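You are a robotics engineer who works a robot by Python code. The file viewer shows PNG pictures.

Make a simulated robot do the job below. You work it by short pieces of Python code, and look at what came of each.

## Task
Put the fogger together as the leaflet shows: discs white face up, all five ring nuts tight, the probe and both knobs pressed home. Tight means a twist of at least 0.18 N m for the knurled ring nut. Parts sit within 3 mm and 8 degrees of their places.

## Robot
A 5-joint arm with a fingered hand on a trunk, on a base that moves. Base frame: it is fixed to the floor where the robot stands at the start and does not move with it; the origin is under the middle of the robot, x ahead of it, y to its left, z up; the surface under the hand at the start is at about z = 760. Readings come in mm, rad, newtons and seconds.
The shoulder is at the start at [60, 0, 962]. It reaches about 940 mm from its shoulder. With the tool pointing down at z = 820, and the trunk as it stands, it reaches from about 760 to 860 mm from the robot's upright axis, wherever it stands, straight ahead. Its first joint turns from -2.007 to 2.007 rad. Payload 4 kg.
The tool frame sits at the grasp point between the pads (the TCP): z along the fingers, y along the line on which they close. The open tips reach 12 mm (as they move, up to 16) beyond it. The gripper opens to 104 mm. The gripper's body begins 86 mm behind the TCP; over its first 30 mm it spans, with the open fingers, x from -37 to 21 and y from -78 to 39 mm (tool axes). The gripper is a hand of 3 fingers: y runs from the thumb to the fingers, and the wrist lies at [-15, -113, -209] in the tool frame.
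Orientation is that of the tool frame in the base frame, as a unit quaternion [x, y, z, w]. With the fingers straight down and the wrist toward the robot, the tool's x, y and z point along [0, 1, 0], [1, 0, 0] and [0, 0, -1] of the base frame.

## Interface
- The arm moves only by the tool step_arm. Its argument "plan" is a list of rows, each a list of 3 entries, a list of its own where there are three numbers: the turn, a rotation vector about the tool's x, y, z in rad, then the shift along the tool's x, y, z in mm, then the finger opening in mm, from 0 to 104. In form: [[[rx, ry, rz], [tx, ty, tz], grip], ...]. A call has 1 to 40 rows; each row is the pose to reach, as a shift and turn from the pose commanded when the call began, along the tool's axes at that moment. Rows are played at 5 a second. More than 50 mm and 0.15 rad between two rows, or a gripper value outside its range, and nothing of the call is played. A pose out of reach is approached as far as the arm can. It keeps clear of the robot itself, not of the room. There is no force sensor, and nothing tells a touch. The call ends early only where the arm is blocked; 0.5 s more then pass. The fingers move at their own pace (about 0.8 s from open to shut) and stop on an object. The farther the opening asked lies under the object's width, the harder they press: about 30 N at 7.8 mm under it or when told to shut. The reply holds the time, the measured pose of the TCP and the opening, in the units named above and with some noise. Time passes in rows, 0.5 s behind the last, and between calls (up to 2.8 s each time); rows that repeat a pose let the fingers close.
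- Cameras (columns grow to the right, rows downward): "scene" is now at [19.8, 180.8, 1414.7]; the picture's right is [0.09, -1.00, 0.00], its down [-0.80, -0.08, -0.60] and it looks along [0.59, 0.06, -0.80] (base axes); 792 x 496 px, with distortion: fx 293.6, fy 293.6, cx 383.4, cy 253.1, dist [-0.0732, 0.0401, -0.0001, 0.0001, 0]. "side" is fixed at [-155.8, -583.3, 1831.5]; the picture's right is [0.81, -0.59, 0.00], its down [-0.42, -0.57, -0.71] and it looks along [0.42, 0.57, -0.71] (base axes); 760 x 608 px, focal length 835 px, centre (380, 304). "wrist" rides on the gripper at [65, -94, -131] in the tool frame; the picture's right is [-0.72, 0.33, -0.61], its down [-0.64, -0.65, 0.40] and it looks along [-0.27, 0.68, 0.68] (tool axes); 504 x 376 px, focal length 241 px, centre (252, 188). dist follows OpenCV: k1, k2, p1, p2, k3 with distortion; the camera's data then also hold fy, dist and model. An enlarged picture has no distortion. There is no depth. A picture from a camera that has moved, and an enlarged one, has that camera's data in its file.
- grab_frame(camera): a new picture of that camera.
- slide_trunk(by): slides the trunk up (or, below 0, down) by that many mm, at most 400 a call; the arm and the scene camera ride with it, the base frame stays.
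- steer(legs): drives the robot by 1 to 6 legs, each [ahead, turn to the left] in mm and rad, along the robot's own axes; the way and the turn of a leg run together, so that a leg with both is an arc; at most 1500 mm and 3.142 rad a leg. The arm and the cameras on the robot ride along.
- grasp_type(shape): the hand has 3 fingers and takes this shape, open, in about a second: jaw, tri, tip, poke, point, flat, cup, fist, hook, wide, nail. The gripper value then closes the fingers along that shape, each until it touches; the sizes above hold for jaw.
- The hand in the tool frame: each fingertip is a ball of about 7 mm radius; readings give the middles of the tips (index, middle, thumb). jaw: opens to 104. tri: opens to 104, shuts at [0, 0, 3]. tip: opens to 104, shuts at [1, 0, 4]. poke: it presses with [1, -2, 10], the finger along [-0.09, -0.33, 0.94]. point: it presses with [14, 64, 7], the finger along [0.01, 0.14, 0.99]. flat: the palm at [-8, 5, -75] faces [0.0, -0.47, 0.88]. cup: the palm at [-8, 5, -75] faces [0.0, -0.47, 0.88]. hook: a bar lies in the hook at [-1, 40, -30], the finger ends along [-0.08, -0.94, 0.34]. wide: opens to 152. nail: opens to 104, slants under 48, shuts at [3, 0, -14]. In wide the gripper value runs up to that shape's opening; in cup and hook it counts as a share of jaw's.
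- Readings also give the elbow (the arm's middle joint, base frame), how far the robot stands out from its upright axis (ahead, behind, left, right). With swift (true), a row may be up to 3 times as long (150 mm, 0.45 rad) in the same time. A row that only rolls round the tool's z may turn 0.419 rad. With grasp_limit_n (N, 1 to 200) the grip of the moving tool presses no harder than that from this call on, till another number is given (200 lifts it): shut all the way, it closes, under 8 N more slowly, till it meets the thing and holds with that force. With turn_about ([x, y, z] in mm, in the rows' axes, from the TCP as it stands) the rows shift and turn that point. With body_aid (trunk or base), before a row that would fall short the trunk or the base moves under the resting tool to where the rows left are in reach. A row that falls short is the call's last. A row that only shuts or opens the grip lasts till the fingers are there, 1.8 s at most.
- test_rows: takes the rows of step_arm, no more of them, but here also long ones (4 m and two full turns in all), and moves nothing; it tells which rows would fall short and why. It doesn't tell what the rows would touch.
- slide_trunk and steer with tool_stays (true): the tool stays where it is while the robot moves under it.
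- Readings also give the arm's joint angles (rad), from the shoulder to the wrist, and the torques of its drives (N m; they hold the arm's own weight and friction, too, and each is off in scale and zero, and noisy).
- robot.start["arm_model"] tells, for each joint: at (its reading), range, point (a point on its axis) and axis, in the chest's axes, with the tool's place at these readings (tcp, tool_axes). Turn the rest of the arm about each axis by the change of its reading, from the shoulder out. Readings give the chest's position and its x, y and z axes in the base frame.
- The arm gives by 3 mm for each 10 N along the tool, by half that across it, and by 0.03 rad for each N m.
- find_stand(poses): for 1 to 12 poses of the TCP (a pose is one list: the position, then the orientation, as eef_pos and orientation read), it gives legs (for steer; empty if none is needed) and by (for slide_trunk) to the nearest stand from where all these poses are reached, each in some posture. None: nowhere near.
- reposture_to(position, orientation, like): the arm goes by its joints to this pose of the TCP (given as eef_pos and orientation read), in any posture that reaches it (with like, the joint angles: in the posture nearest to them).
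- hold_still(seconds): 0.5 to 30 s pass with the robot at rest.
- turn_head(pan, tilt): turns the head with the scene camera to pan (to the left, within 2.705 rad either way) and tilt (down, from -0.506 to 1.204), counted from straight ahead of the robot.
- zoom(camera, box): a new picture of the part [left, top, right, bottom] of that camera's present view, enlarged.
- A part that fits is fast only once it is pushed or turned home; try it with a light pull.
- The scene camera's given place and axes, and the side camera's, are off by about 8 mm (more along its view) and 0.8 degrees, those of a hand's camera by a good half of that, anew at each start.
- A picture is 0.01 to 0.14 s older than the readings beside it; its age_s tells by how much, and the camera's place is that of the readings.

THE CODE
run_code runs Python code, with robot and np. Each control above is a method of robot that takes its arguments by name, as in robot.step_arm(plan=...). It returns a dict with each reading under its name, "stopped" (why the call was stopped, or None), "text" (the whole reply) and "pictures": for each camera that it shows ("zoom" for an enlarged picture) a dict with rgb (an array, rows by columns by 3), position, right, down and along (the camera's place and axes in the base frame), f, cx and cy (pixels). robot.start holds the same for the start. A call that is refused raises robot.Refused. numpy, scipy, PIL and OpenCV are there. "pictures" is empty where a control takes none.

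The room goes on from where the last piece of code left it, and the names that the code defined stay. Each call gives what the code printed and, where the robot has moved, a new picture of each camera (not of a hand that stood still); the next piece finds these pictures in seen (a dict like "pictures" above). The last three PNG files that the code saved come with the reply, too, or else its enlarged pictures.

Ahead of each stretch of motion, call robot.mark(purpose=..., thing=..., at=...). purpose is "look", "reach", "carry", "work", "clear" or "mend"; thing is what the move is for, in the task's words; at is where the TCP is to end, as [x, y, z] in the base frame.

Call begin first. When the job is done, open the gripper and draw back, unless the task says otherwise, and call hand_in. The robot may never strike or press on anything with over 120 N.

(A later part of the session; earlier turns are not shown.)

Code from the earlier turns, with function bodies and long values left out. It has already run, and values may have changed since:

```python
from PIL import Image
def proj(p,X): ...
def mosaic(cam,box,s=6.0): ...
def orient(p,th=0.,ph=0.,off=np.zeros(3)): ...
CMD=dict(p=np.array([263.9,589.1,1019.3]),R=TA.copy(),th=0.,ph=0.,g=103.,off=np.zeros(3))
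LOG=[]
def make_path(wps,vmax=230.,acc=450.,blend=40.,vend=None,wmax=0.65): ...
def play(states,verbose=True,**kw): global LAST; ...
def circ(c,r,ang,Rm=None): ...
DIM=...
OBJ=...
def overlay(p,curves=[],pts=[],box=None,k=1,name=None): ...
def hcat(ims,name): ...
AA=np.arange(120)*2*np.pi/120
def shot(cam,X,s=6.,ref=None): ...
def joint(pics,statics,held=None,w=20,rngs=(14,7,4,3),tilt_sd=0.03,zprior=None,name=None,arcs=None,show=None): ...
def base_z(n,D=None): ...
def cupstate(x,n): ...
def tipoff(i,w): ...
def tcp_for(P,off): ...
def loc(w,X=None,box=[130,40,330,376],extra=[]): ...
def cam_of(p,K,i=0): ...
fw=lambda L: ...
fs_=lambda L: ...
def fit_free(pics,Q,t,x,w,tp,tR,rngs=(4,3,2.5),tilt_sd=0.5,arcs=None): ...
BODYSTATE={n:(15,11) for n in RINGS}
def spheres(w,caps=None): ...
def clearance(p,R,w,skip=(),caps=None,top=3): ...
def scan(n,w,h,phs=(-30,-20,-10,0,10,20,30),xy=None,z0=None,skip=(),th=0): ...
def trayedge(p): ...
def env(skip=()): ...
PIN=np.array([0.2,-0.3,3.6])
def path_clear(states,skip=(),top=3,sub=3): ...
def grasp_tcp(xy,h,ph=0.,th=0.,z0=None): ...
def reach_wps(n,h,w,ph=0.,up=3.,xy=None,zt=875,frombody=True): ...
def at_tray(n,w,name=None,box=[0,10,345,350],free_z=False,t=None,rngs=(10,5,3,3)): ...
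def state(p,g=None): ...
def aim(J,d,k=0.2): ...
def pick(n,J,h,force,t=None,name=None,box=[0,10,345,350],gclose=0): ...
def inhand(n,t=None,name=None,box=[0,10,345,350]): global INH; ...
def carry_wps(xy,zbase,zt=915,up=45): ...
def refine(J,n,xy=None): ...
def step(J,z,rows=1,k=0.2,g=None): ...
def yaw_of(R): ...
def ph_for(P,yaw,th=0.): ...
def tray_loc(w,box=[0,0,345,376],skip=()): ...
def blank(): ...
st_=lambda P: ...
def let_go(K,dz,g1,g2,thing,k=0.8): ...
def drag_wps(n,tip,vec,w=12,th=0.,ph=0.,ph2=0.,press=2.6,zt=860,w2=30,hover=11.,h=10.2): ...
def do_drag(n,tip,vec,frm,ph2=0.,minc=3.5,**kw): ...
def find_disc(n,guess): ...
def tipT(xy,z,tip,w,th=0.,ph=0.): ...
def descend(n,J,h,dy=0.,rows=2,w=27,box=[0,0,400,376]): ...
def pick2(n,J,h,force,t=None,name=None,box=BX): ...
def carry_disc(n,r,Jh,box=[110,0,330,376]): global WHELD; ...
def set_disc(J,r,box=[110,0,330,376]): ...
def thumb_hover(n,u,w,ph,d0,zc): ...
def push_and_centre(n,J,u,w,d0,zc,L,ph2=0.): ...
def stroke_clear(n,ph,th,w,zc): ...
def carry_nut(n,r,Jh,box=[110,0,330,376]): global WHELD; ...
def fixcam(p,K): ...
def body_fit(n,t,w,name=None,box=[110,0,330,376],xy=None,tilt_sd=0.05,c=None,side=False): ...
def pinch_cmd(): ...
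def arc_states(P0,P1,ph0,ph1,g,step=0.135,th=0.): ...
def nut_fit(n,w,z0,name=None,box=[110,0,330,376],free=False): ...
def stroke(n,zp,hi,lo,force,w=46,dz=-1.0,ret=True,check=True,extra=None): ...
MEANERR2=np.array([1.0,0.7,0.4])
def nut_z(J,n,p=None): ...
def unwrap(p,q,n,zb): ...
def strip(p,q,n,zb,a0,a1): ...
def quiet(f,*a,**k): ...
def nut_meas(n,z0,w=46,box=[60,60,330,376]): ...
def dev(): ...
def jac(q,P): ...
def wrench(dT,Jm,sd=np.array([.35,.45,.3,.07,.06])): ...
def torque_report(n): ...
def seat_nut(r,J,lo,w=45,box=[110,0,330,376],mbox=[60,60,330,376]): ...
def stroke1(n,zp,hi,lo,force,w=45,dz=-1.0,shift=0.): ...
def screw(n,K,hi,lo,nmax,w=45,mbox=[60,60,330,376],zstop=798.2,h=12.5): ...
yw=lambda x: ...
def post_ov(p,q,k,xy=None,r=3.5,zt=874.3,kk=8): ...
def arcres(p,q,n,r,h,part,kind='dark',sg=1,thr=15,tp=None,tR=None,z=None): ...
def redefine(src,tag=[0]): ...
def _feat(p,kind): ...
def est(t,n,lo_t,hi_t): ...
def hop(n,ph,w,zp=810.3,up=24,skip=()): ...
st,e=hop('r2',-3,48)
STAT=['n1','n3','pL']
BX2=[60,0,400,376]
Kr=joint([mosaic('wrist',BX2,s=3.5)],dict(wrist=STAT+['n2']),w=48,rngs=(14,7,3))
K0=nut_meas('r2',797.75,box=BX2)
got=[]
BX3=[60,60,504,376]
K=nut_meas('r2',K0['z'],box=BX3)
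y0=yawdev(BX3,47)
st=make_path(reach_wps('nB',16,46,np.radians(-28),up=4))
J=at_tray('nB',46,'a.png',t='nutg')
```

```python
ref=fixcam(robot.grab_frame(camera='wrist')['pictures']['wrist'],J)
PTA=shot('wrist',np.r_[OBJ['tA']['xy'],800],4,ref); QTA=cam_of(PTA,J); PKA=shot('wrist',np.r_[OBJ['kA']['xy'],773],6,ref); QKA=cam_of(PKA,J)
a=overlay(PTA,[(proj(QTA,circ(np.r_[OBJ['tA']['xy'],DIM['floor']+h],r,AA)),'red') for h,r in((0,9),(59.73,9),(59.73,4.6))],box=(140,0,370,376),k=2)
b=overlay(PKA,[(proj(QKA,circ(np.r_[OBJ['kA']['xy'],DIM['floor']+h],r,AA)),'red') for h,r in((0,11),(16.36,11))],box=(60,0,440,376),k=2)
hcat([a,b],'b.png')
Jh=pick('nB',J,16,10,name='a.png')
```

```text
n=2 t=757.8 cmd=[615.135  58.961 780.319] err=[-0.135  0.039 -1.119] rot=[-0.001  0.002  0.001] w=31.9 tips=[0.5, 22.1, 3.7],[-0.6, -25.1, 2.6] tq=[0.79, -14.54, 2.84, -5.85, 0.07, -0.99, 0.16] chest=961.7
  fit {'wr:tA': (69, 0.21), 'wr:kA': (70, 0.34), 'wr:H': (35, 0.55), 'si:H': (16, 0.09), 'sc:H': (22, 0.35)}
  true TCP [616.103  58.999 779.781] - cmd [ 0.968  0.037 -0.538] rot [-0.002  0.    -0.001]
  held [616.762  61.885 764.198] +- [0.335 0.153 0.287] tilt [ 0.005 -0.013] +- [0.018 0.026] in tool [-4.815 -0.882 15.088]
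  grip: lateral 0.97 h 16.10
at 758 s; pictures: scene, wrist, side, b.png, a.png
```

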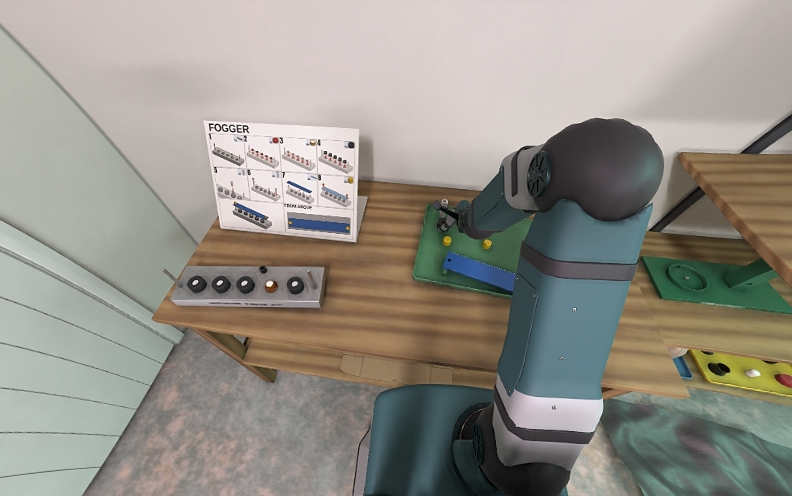

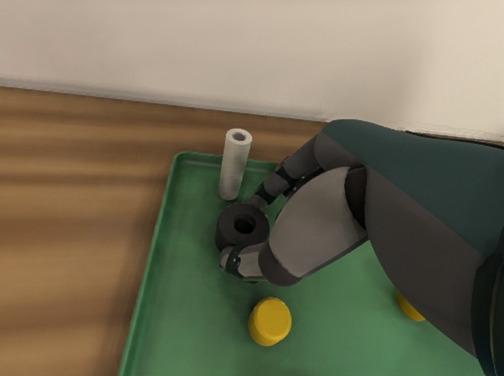

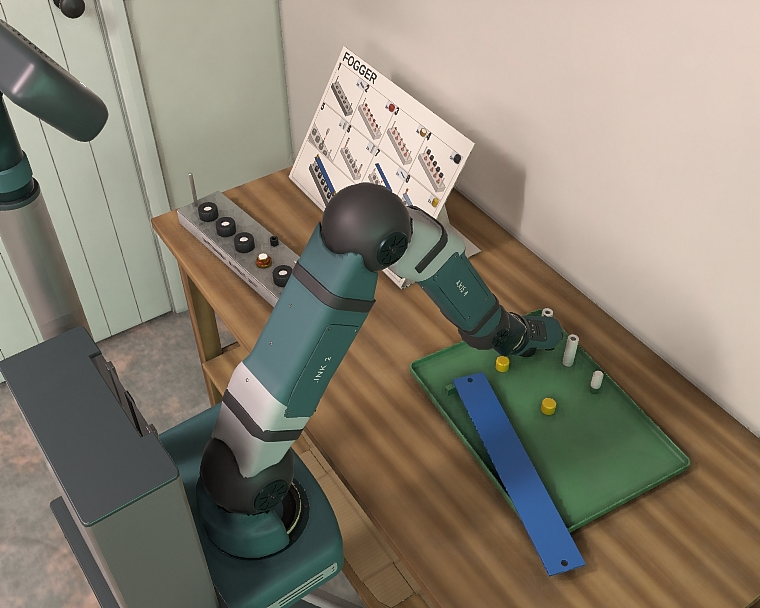

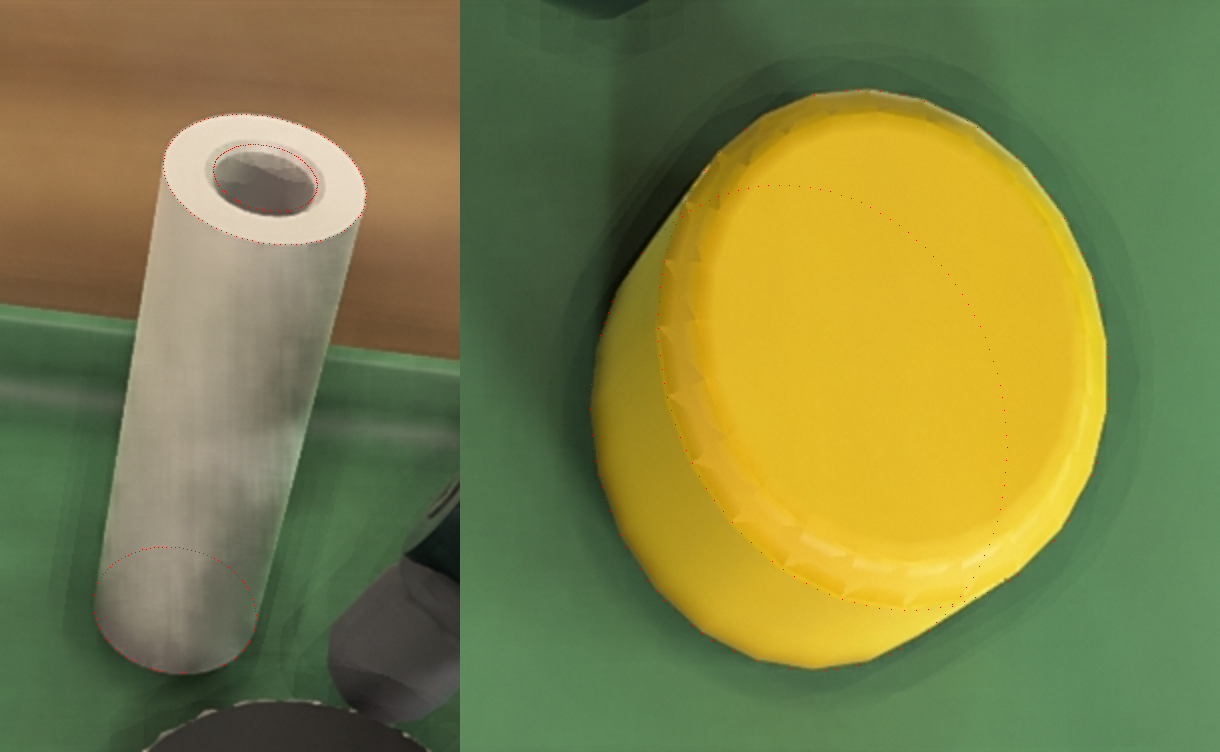

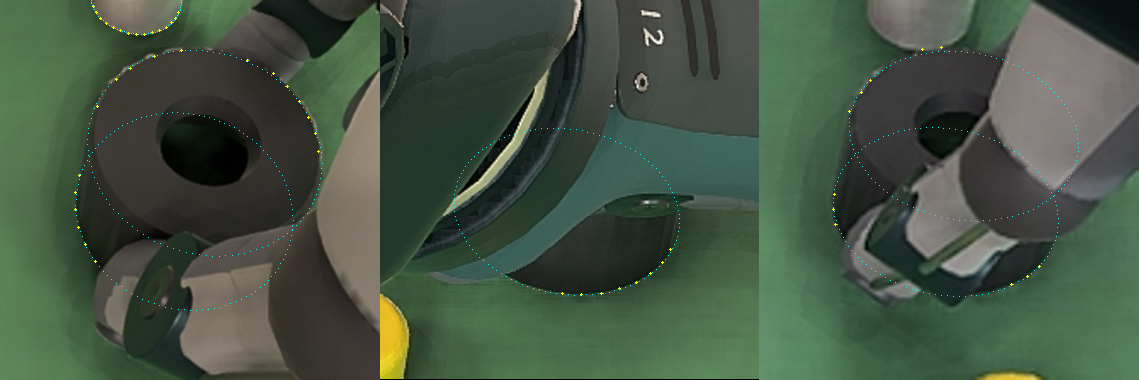

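```python
STAT=['n1','n2','n3','n5','sock','pL']; BX4=[20,20,400,376]
J=carry_nut('nB','r4',Jh,box=BX4)
```

```text
[(11.8, 'kA', 7), (13.5, 'tB', 3), (14.4, 'tA', 0)]
n=21 t=762.5 cmd=[351.594 483.999 825.583] err=[ 1.306 -1.899  1.017] rot=[ 0.002 -0.002  0.003] w=31.2 tips=[1.0, 22.3, 4.3],[-0.6, -25.1, 2.6] tq=[1.02, -13.18, 2.95, -6.45, 0.02, -1.08, 0.27] chest=961.7
  fit {'wr:n1': (60, 0.12), 'wr:n2': (54, 0.12), 'wr:n3': (60, 0.11), 'wr:n5': (29, 0.1), 'wr:sock': (63, 0.1), 'wr:pL': (32, 0.25)}
  true TCP [353.478 483.165 826.472] - cmd [ 1.884 -0.834  0.889] rot [-0.001 -0.002 -0.001]
  fit {'wr:n1': (60, 0.12), 'wr:n2': (54, 0.12), 'wr:n3': (60, 0.1), 'wr:n5': (29, 0.08), 'wr:sock': (63, 0.07), 'wr:pL': (32, 0.25), 'wr:H': (44, 0.29), 'sc:n1': (17, 0.06), 'sc:n2': (60, 0.15), 'sc:n3': (16, 0.15), 'sc:n5': (31, 0.25), 'sc:sock': (25, 0.19), 'sc:H': (6, 0.53)}
  true TCP [353.511 483.173 826.415] - cmd [ 1.916 -0.826  0.832] rot [-0.001 -0.002 -0.001]
  held [351.307 485.574 811.485] +- [0.401 0.385 0.681] tilt [ 0.021 -0.022] +- [0.025 0.034] in tool [-4.256 -1.076 14.637]
  base at [351.547 485.706 811.044] => shift [-1.391  1.138] slip [ 0.376  0.078 -0.049] tilt [ 1.201 -1.241]
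at 762 s; pictures: scene, wrist, side, a.png
```

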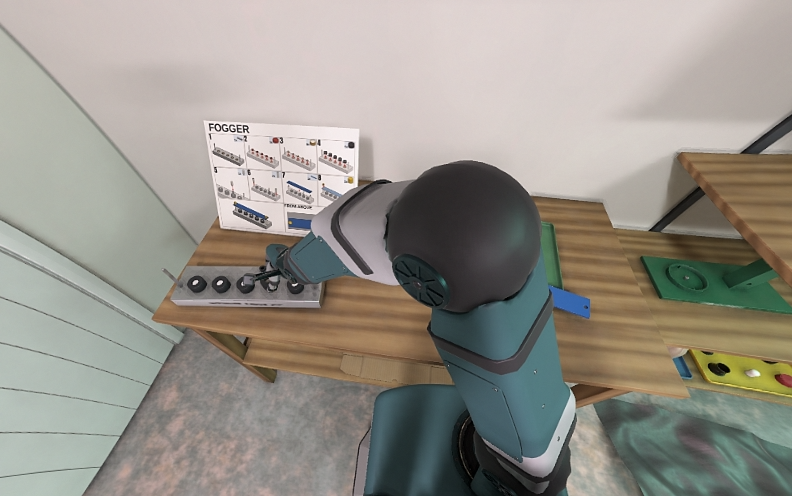

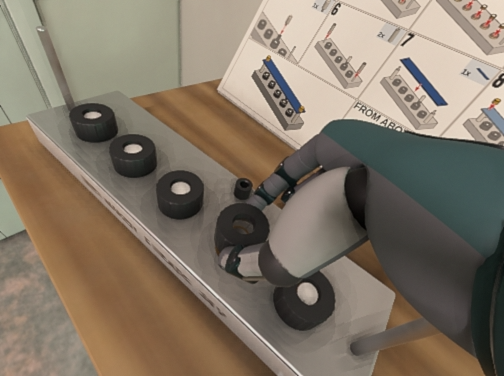

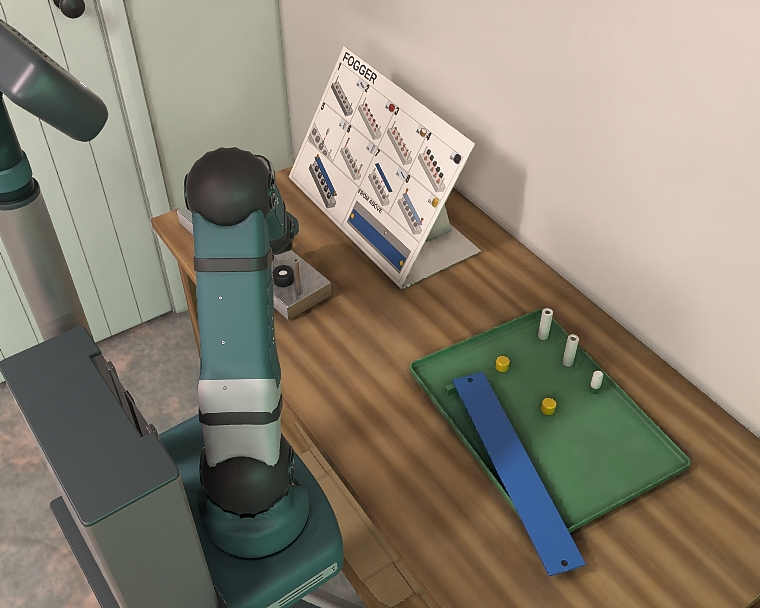

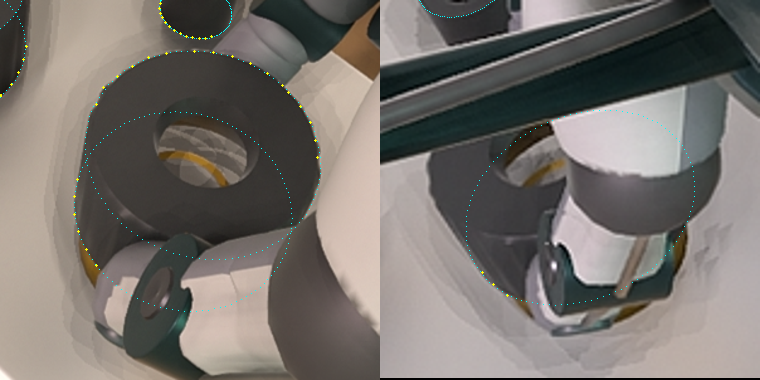

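```python
K=seat_nut('r4',J,-33,w=44,box=BX4,mbox=BX4)
for ph in (-34,-33,10,15,20,25,30,35,40): print(ph,stroke_clear('r4',np.radians(ph),0,44,810.5)[0],stroke_clear('r4',np.radians(ph),0,44,814)[0])
Image.fromarray(K['p6']['rgb']).save('a.png')
```

```text
n=1 t=763.2 cmd=[350.487 484.852 819.105] err=[ 0.013 -0.852 -0.905] rot=[ 0.001 -0.002  0.005] w=31.2 tips=[1.0, 22.3, 4.3],[-0.6, -25.1, 2.6] tq=[0.77, -14.21, 3.03, -5.99, 0.06, -1.19, 0.25] chest=961.7
  fit {'wr:n1': (58, 0.09), 'wr:n2': (55, 0.13), 'wr:n3': (60, 0.11), 'wr:n5': (26, 0.13), 'wr:sock': (72, 0.1), 'wr:pL': (8, 0.33)}
  true TCP [352.222 484.498 818.92 ] - cmd [ 1.735 -0.354 -0.185] rot [-0.    -0.002  0.001]
  fit {'wr:n1': (58, 0.09), 'wr:n2': (55, 0.14), 'wr:n3': (60, 0.1), 'wr:n5': (26, 0.09), 'wr:sock': (72, 0.08), 'wr:pL': (7, 0.32), 'wr:H': (45, 0.26), 'sc:n1': (16, 0.07), 'sc:n2': (60, 0.15), 'sc:n3': (11, 0.18), 'sc:n5': (27, 0.31), 'sc:sock': (35, 0.18), 'sc:H': (6, 0.17)}
  true TCP [352.237 484.502 818.926] - cmd [ 1.75  -0.35  -0.178] rot [ 0.    -0.001  0.001]
  held [349.989 486.956 804.037] +- [0.371 0.368 0.645] tilt [ 0.023 -0.021] +- [0.024 0.034] in tool [-4.19  -1.065 14.631]
  base at [350.236 487.094 803.582] => shift [-0.08  -0.249] slip [ 0.436  0.099 -0.042] tilt [ 1.339 -1.212]
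n=1 t=763.8 cmd=[350.533 484.507 814.755] err=[-0.233 -1.307 -0.055] rot=[-0.    -0.001  0.001] w=31.5 tips=[0.7, 20.9, 3.2],[-0.6, -25.1, 2.6] tq=[0.88, -12.77, 3.5, -4.78, 0.1, -0.75, 0.22] chest=961.8
  fit {'wr:n1': (57, 0.11), 'wr:n2': (55, 0.12), 'wr:n3': (60, 0.1), 'wr:n5': (25, 0.09), 'wr:sock': (72, 0.09), 'wr:pL': (7, 0.34)}
  true TCP [352.344 484.513 816.41 ] - cmd [1.812 0.006 1.654] rot [-0.001 -0.     0.   ]
  fit {'wr:n1': (57, 0.1), 'wr:n2': (55, 0.12), 'wr:n3': (60, 0.11), 'wr:n5': (25, 0.09), 'wr:sock': (72, 0.08), 'wr:pL': (7, 0.35), 'wr:H': (45, 0.28), 'sc:n1': (16, 0.09), 'sc:n2': (60, 0.14), 'sc:n3': (13, 0.14), 'sc:n5': (25, 0.21), 'sc:sock': (37, 0.14), 'sc:H': (6, 0.25)}
  true TCP [352.362 484.515 816.39 ] - cmd [1.829 0.007 1.634] rot [-0.001 -0.     0.   ]
  held [350.119 486.951 801.603] +- [0.378 0.376 0.662] tilt [ 0.024 -0.026] +- [0.025 0.034] in tool [-4.174 -1.087 14.526]
  base at [350.402 487.11  801.081] => shift [-0.246 -0.265] slip [ 0.424  0.118 -0.086] tilt [ 1.369 -1.462]
n=3 t=765.2 cmd=[350.504 484.192 814.881] err=[ 1.096  0.108 -0.281] rot=[ 0.001 -0.003 -0.001] w=44.4 tips=[0.6, 28.4, 4.1],[-0.1, -30.1, 2.6] tq=[0.36, -13.95, 2.87, -5.89, 0.05, -1.02, 0.21] chest=961.7
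  r4: base z 801.41; knurl m=24 amp 0.31; phase24 14.7 deg; pinch off [ 1.208  0.061 10.782]
-34 (7.5, 'R', 18) (10.2, 'R', 18)
-33 (8.7, 'R', 18) (11.4, 'R', 18)
10 (4.4, 'r3', 1) (6.7, 'r3', 1)
15 (2.9, 'r3', 1) (5.3, 'r3', 1)
20 (2.6, 'r3', 1) (4.8, 'r3', 1)
25 (3.4, 'r3', 1) (4.3, 'r5', 6)
30 (2.5, 'r5', 6) (3.4, 'r5', 6)
35 (1.7, 'r5', 6) (2.8, 'r5', 6)
40 (0.8, 'r5', 6) (2.2, 'r5', 6)
at 765 s; pictures: scene, wrist, side, b.png, a.png
```

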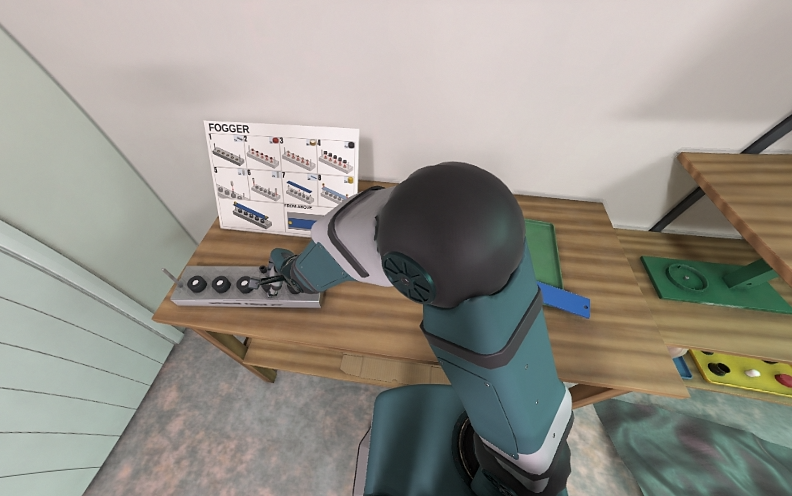

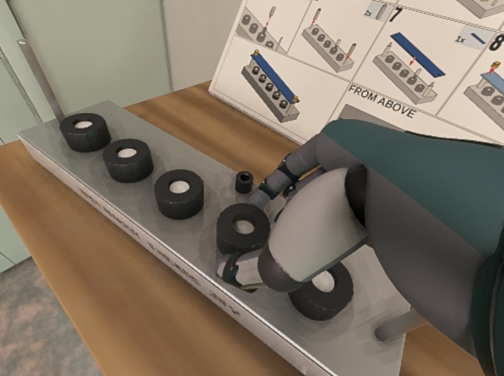

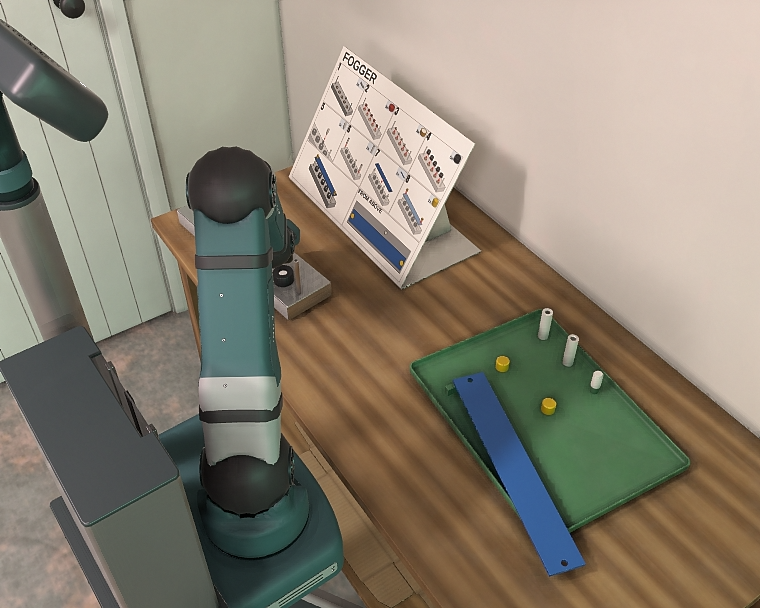

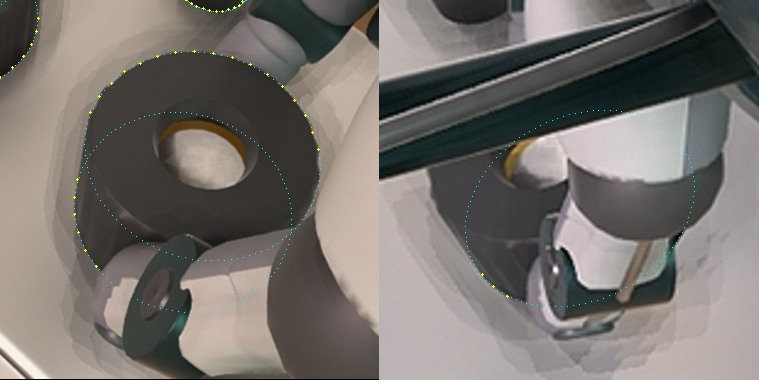

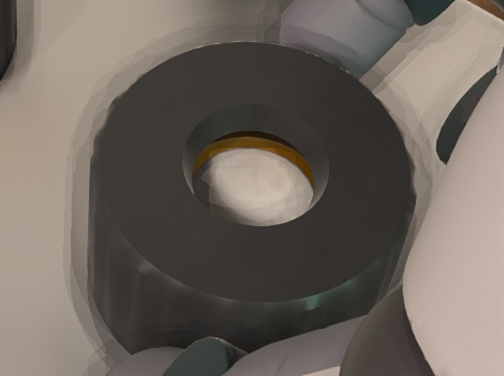

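```python
K=screw('r4',K,27,-33,13,w=44,h=13.5,mbox=BX4)
Image.fromarray(K['p6']['rgb']).save('a.png')
```

```text
r4: base z 801.20; knurl m=24 amp 0.38; phase24 12.1 deg; pinch off [ 0.737  0.242 12.18 ]
  r4: base z 800.84; knurl m=22 amp 0.30; phase24 3.4 deg; pinch off [ 0.638 -0.724 12.403]
  r4: base z 800.58; knurl m=27 amp 0.35; phase24 7.2 deg; pinch off [ 0.489 -1.037 12.178]
  r4: base z 800.25; knurl m=21 amp 0.44; phase24 13.9 deg; pinch off [ 0.319  0.043 12.822]
  r4: base z 800.03; knurl m=24 amp 0.36; phase24 4.7 deg; pinch off [ 0.172 -0.448 13.28 ]
  r4: base z 799.71; knurl m=24 amp 0.34; phase24 8.8 deg; pinch off [ 0.48   0.235 13.013]
  r4: base z 799.45; knurl m=27 amp 0.28; phase24 0.6 deg; pinch off [ 0.604  0.219 13.089]
  r4: base z 799.18; knurl m=27 amp 0.34; phase24 13.5 deg; pinch off [ 0.615  0.429 12.408]
  r4: base z 798.87; knurl m=24 amp 0.28; phase24 5.0 deg; pinch off [ 0.204 -0.564 13.442]
  r4: base z 798.58; knurl m=25 amp 0.39; phase24 9.3 deg; pinch off [ 0.912 -0.524 13.934]
  r4: base z 798.28; knurl m=24 amp 0.31; phase24 1.2 deg; pinch off [ 0.964 -1.011 13.997]
  r4: base z 798.01; knurl m=22 amp 0.36; phase24 12.5 deg; pinch off [ 0.635 -0.21  13.443]
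  near the seat
at 857 s; pictures: scene, wrist, side, a.png
```

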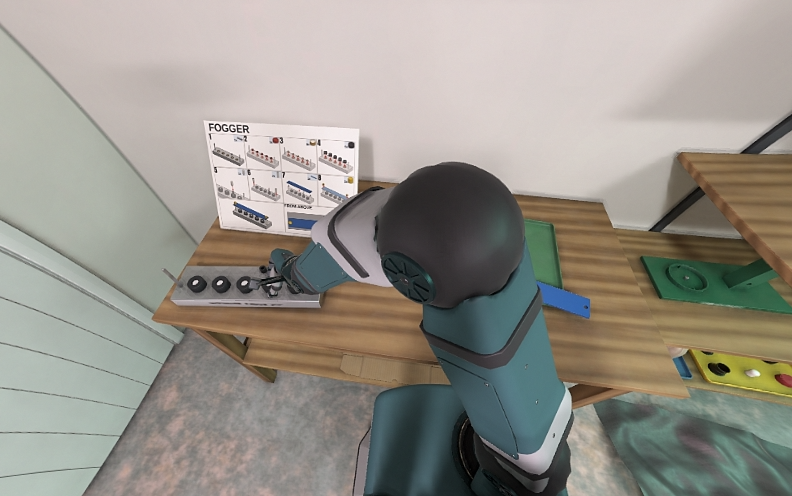

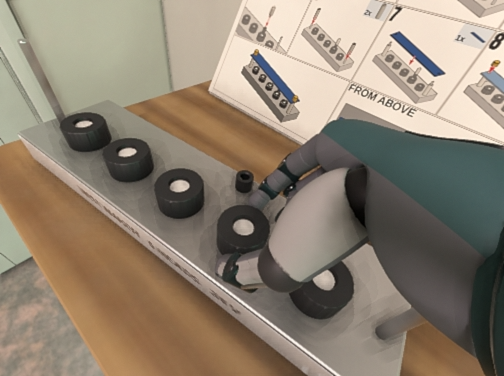

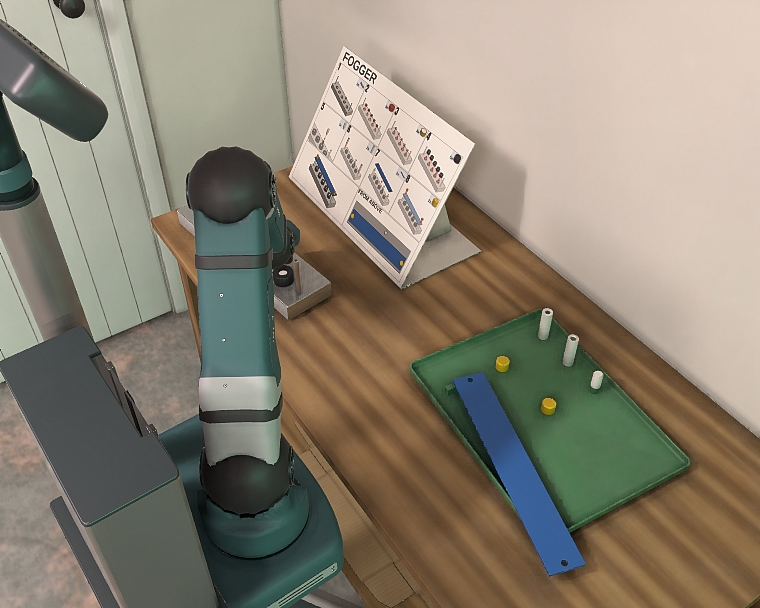

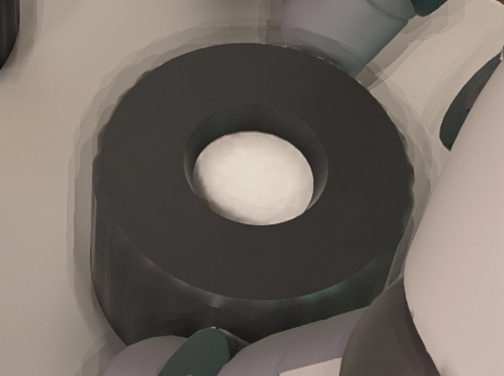

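```python
redefine('''def firm(n,K,hi,lo,box,w=44,ret=True,h=13.):
    got=[]; t0=LAST['time_s']
    stroke(n,K['z']+h,hi,lo,30,w=w,dz=-0.3,ret=ret,extra=lambda: got.append(yawdev(box,33))); torque_report(n)
    K=nut_meas(n,K['z'],box=box); y0=yawdev(box,w); print(f'  by camera {(got[0]-y0)/0.03:.2f} N m')
    Image.fromarray(K['p6']['rgb']).save('a.png'); return K
''')
K=firm('r4',K,27,-31,BX4)
```

```text
n=14 t=863.8 cmd=[350.166 484.363 813.293] err=[0.334 0.137 0.107] rot=[-0.    -0.003 -0.003] w=26.2 tips=[-0.3, 20.5, 4.4],[0.3, -22.9, 3.0] tq=[2.39, -14.2, 2.71, -5.86, 0.13, -1.2, 0.19] chest=961.7
  stroke: gripped at 33.5 t 864.9
  twist from drives 0.13+-0.12 N m; wrist gave 0.0026 rad (after release 0.0015) -> 0.04 N m; force [-2.97   0.84   0.078]
  r4: base z 797.71; knurl m=24 amp 0.38; phase24 10.9 deg; pinch off [ 1.166 -0.316 12.37 ]
  by camera -0.01 N m
at 865 s; pictures: scene, wrist, side, a.png
```

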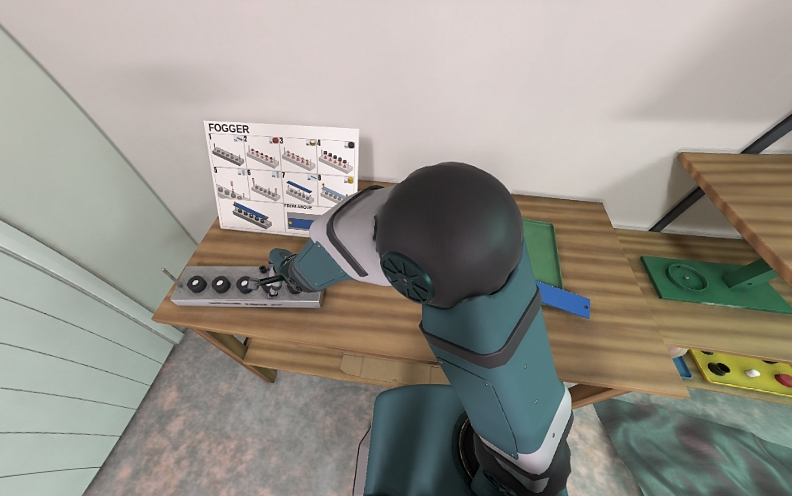

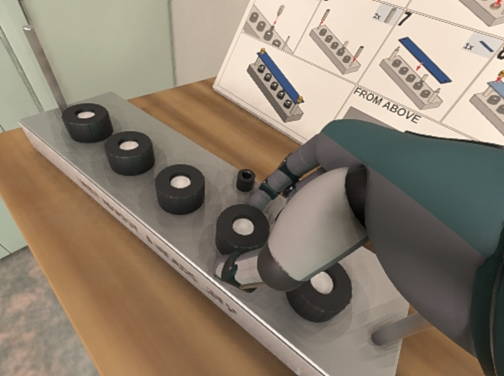

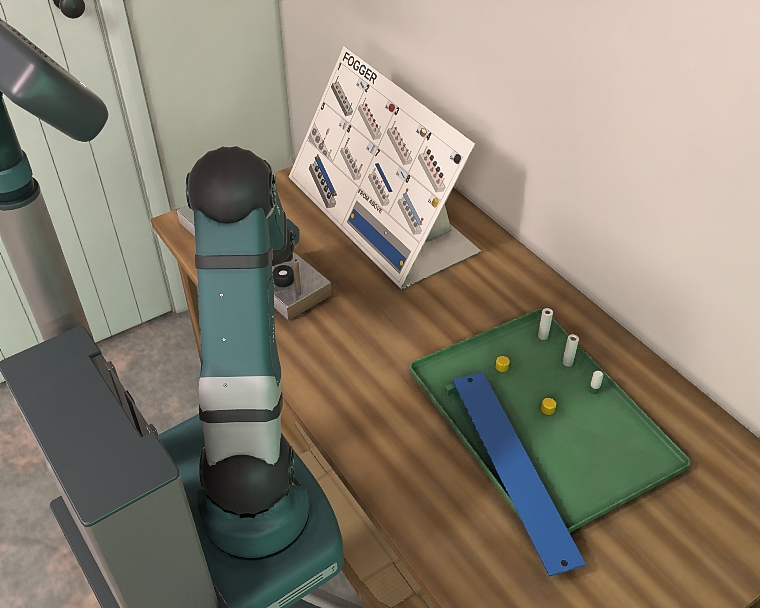

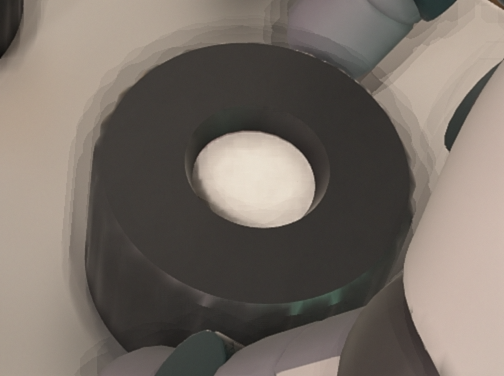

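```python
K=firm('r4',K,5,-27,BX4)
```

```text
n=8 t=870.1 cmd=[350.182 484.62  813.13 ] err=[-1.182  1.58   0.27 ] rot=[ 0.001 -0.004 -0.004] w=26.2 tips=[-0.2, 21.1, 3.8],[-1.0, -22.3, 3.3] tq=[3.45, -14.09, 2.69, -6.31, 0.01, -1.01, 0.12] chest=961.8
  stroke: gripped at 27.9 t 871.5
  twist from drives -0.01+-0.11 N m; wrist gave 0.0039 rad (after release -0.0022) -> 0.20 N m; force [-4.604  2.8   -0.819]
  r4: base z 797.63; knurl m=21 amp 0.35; phase24 7.8 deg; pinch off [ 1.189 -0.787 12.71 ]
  by camera 0.42 N m
at 871 s; pictures: scene, wrist, side, a.png
```

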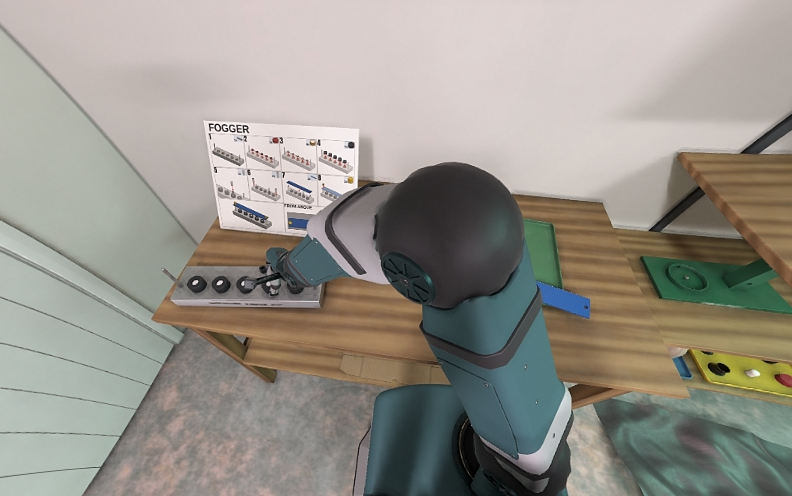

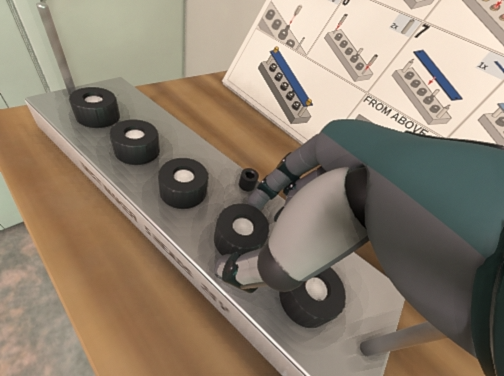

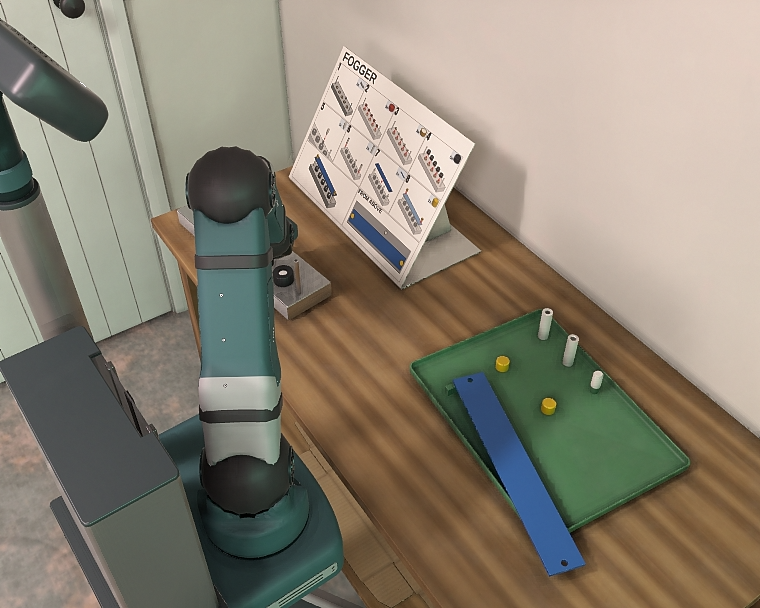

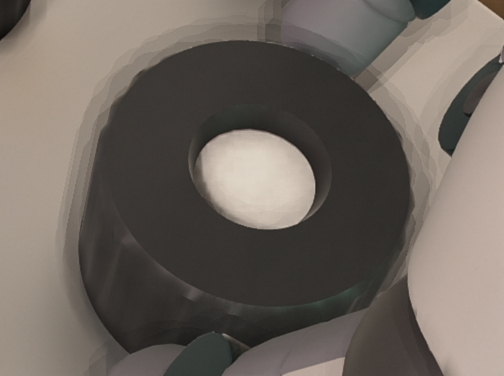

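```python
K=firm('r4',K,3,-27,BX4)
```

```text
n=8 t=876.8 cmd=[350.182 484.62  813.043] err=[-1.382  2.48   1.157] rot=[ 0.005 -0.004 -0.001] w=26.0 tips=[0.9, 22.3, 3.9],[-3.8, -22.8, 1.5] tq=[-0.49, -15.28, 3.32, -5.82, 0.04, -1.28, 0.45] chest=961.7
  stroke: gripped at 27.7 t 878.1
  twist from drives 0.23+-0.11 N m; wrist gave 0.0033 rad (after release 0.0023) -> 0.03 N m; force [ 2.856 -0.164 -3.012]
  r4: base z 797.66; knurl m=24 amp 0.30; phase24 14.3 deg; pinch off [ 0.631  0.621 12.679]
  by camera 0.15 N m
at 878 s; pictures: scene, wrist, side, a.png
```

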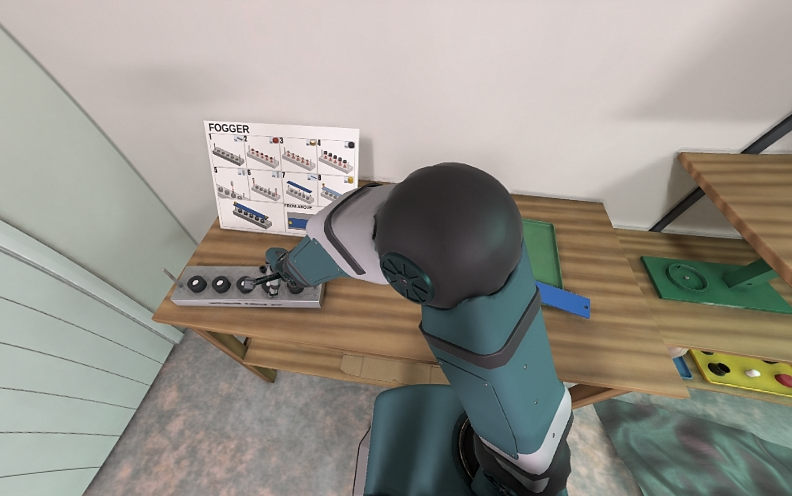

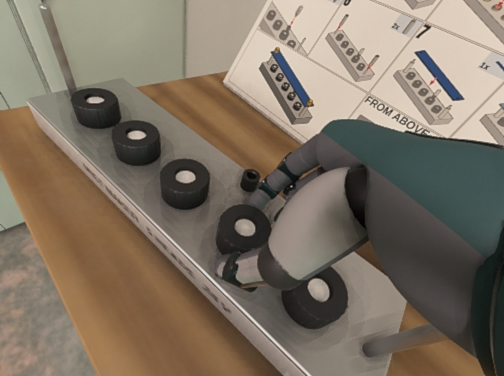

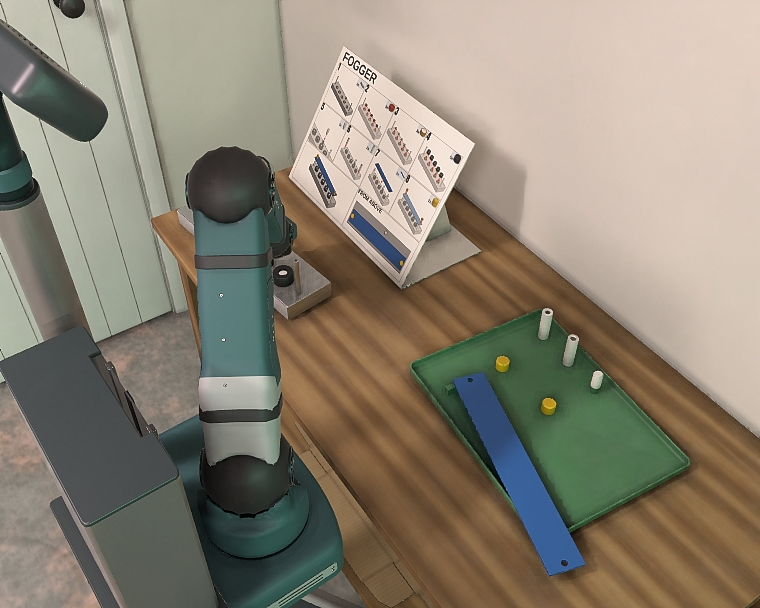

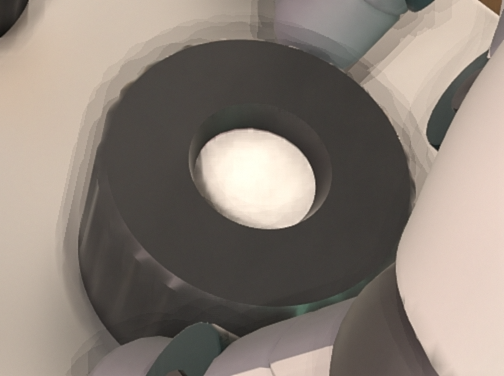

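```python
K=firm('r4',K,3,-27,BX4)
```

```text
n=8 t=883.4 cmd=[350.182 484.62  813.077] err=[-1.682  2.18  -0.277] rot=[ 0.008 -0.007 -0.009] w=26.4 tips=[1.1, 22.0, 3.3],[-7.8, -21.9, 2.2] tq=[-0.49, -12.84, 2.55, -4.45, 0.04, -0.46, 0.48] chest=961.8
  stroke: gripped at 28.2 t 884.6
  twist from drives 0.41+-0.11 N m; wrist gave 0.0115 rad (after release 0.0000) -> 0.38 N m; force [3.429 0.1   1.166]
  r4: base z 797.63; knurl m=22 amp 0.25; phase24 12.8 deg; pinch off [ 0.125 -0.124 13.019]
  by camera 0.61 N m
at 885 s; pictures: scene, wrist, side, a.png
```

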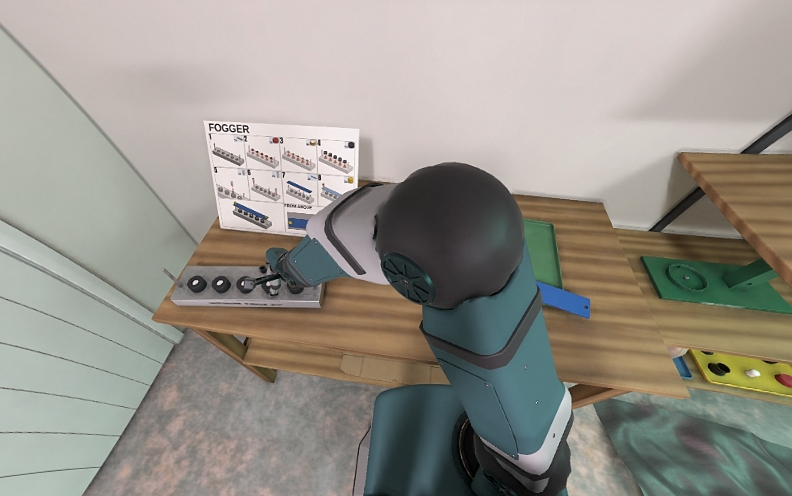

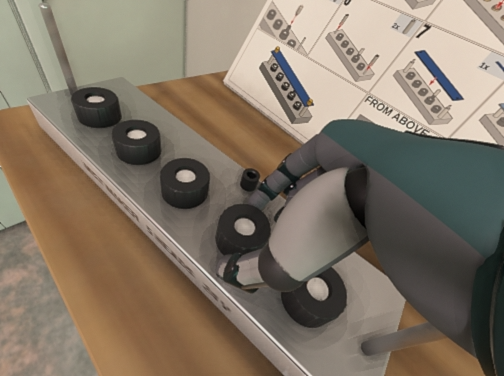

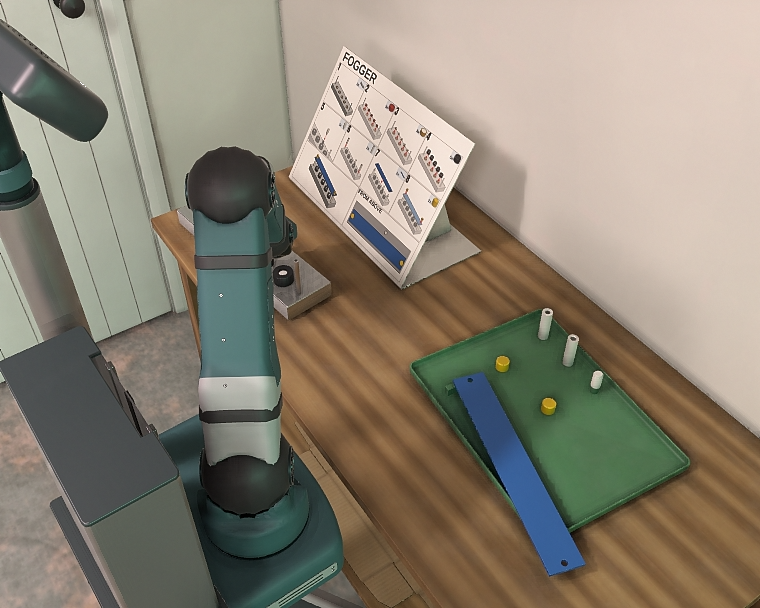

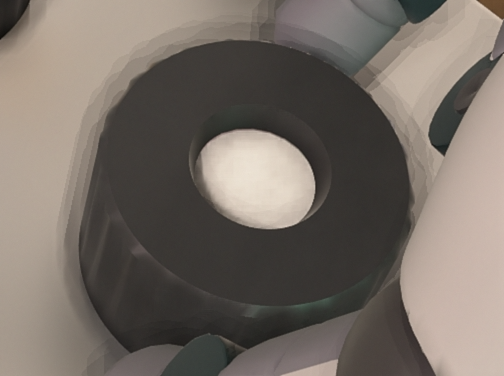

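```python
OBJ['n4']=dict(t='nuts',xy=OBJ['r4']['xy'].copy(),z=797.92); BODYSTATE['r4']=(19,21)
st,e=hop('r3',0,48); print(len(st),path_clear(st,top=4))
print([stroke_clear('r3',np.radians(a),0,48,810)[0] for a in(-30,-20,-10,0)])
robot.mark(purpose='reach',thing='ring nut',at=e.tolist())
play(st); STAT=['n1','n2','n4','pL']
K0=nut_meas('r3',797.75,box=BX2); blank()
```

```text
11 [(2.5, 'r4', 0), (4.5, 'r3', 0), (8.9, 'r2', 1), (14.8, 'sock', 0)]
[(14.1, 'sock', 14), (17.5, 'r4', 7), (14.3, 'r4', 7), (8.9, 'r2', 1)]
n=11 t=887.5 cmd=[343.966 548.087 813.5  ] err=[-0.666 -0.587  1.3  ] rot=[0.    0.002 0.003] w=45.9 tips=[0.1, 30.8, 4.0],[-0.8, -32.3, 2.5] tq=[1.18, -17.76, 3.01, -6.38, 0.01, -0.94, 0.18] chest=961.7
  r3: base z 797.88; knurl m=45 amp 0.14; phase24 1.9 deg; pinch off [-0.026 -0.984 13.735]
at 888 s; pictures: scene, wrist, side, a.png
```

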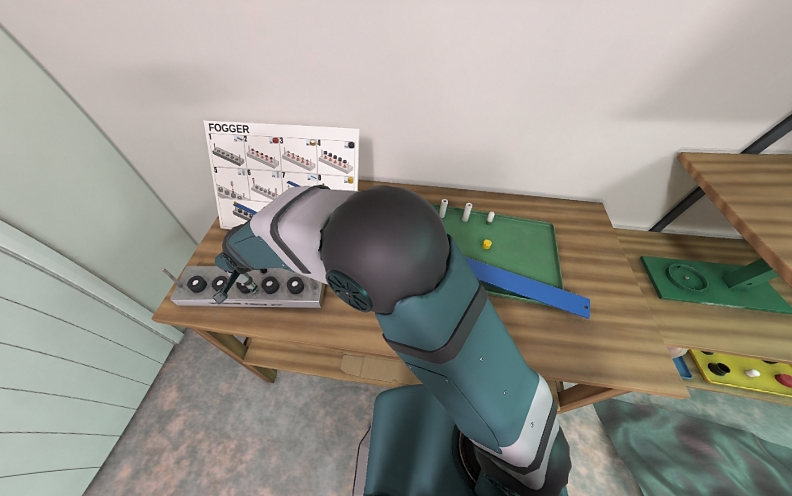

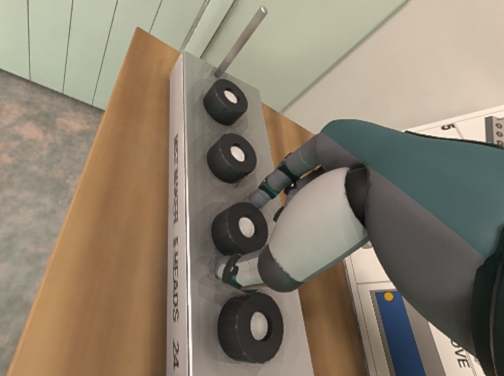

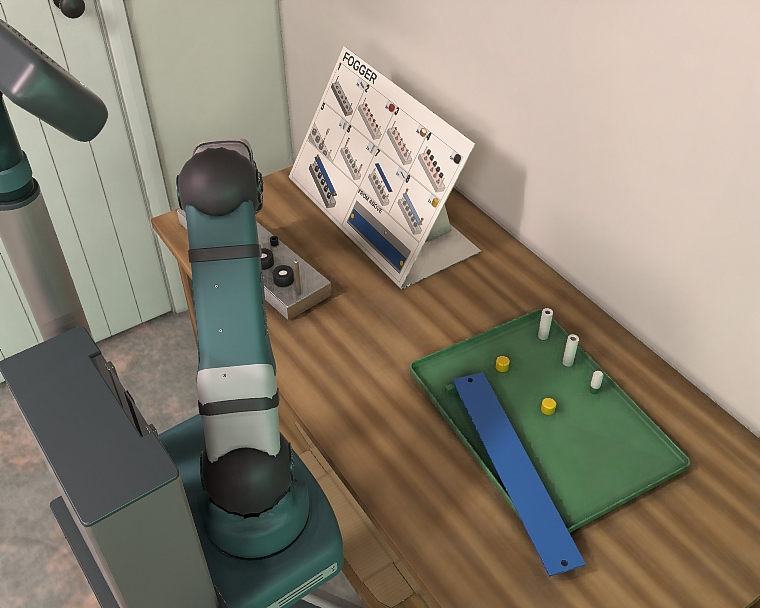

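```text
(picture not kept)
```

```python
robot.mark(purpose='work',thing='ring nut',at=CMD['p'].tolist())
K0['z']=797.7; K=firm('r3',K0,0,-30,[40,40,400,376],w=47,ret=False,h=12.6); est(LOG[-2]['time_s'],'r3',335,2000)
```

```text
n=8 t=890.7 cmd=[344.77  546.271 812.618] err=[-3.27   3.529  2.182] rot=[ 0.002 -0.005 -0.011] w=27.3 tips=[1.9, 22.7, 3.5],[-8.8, -20.5, 1.3] tq=[-0.76, -13.4, 2.83, -4.02, 0.05, -0.15, 0.56] chest=961.8
  stroke: gripped at 32.6 t 892.0
  twist from drives 0.63+-0.12 N m; wrist gave 0.0109 rad (after release 0.0016) -> 0.31 N m; force [2.94  0.509 3.032]
  r3: base z 797.66; knurl m=24 amp 0.33; phase24 13.5 deg; pinch off [ 0.12  -0.939 12.607]
  by camera 0.35 N m
r3 890.7 1 Tz 0.63+-0.12 F [2.94  0.509 3.032] dT [-0.84  2.2   2.    0.86  0.37] tips 1.9 -8.8
at 892 s; pictures: scene, wrist, side, a.png
```

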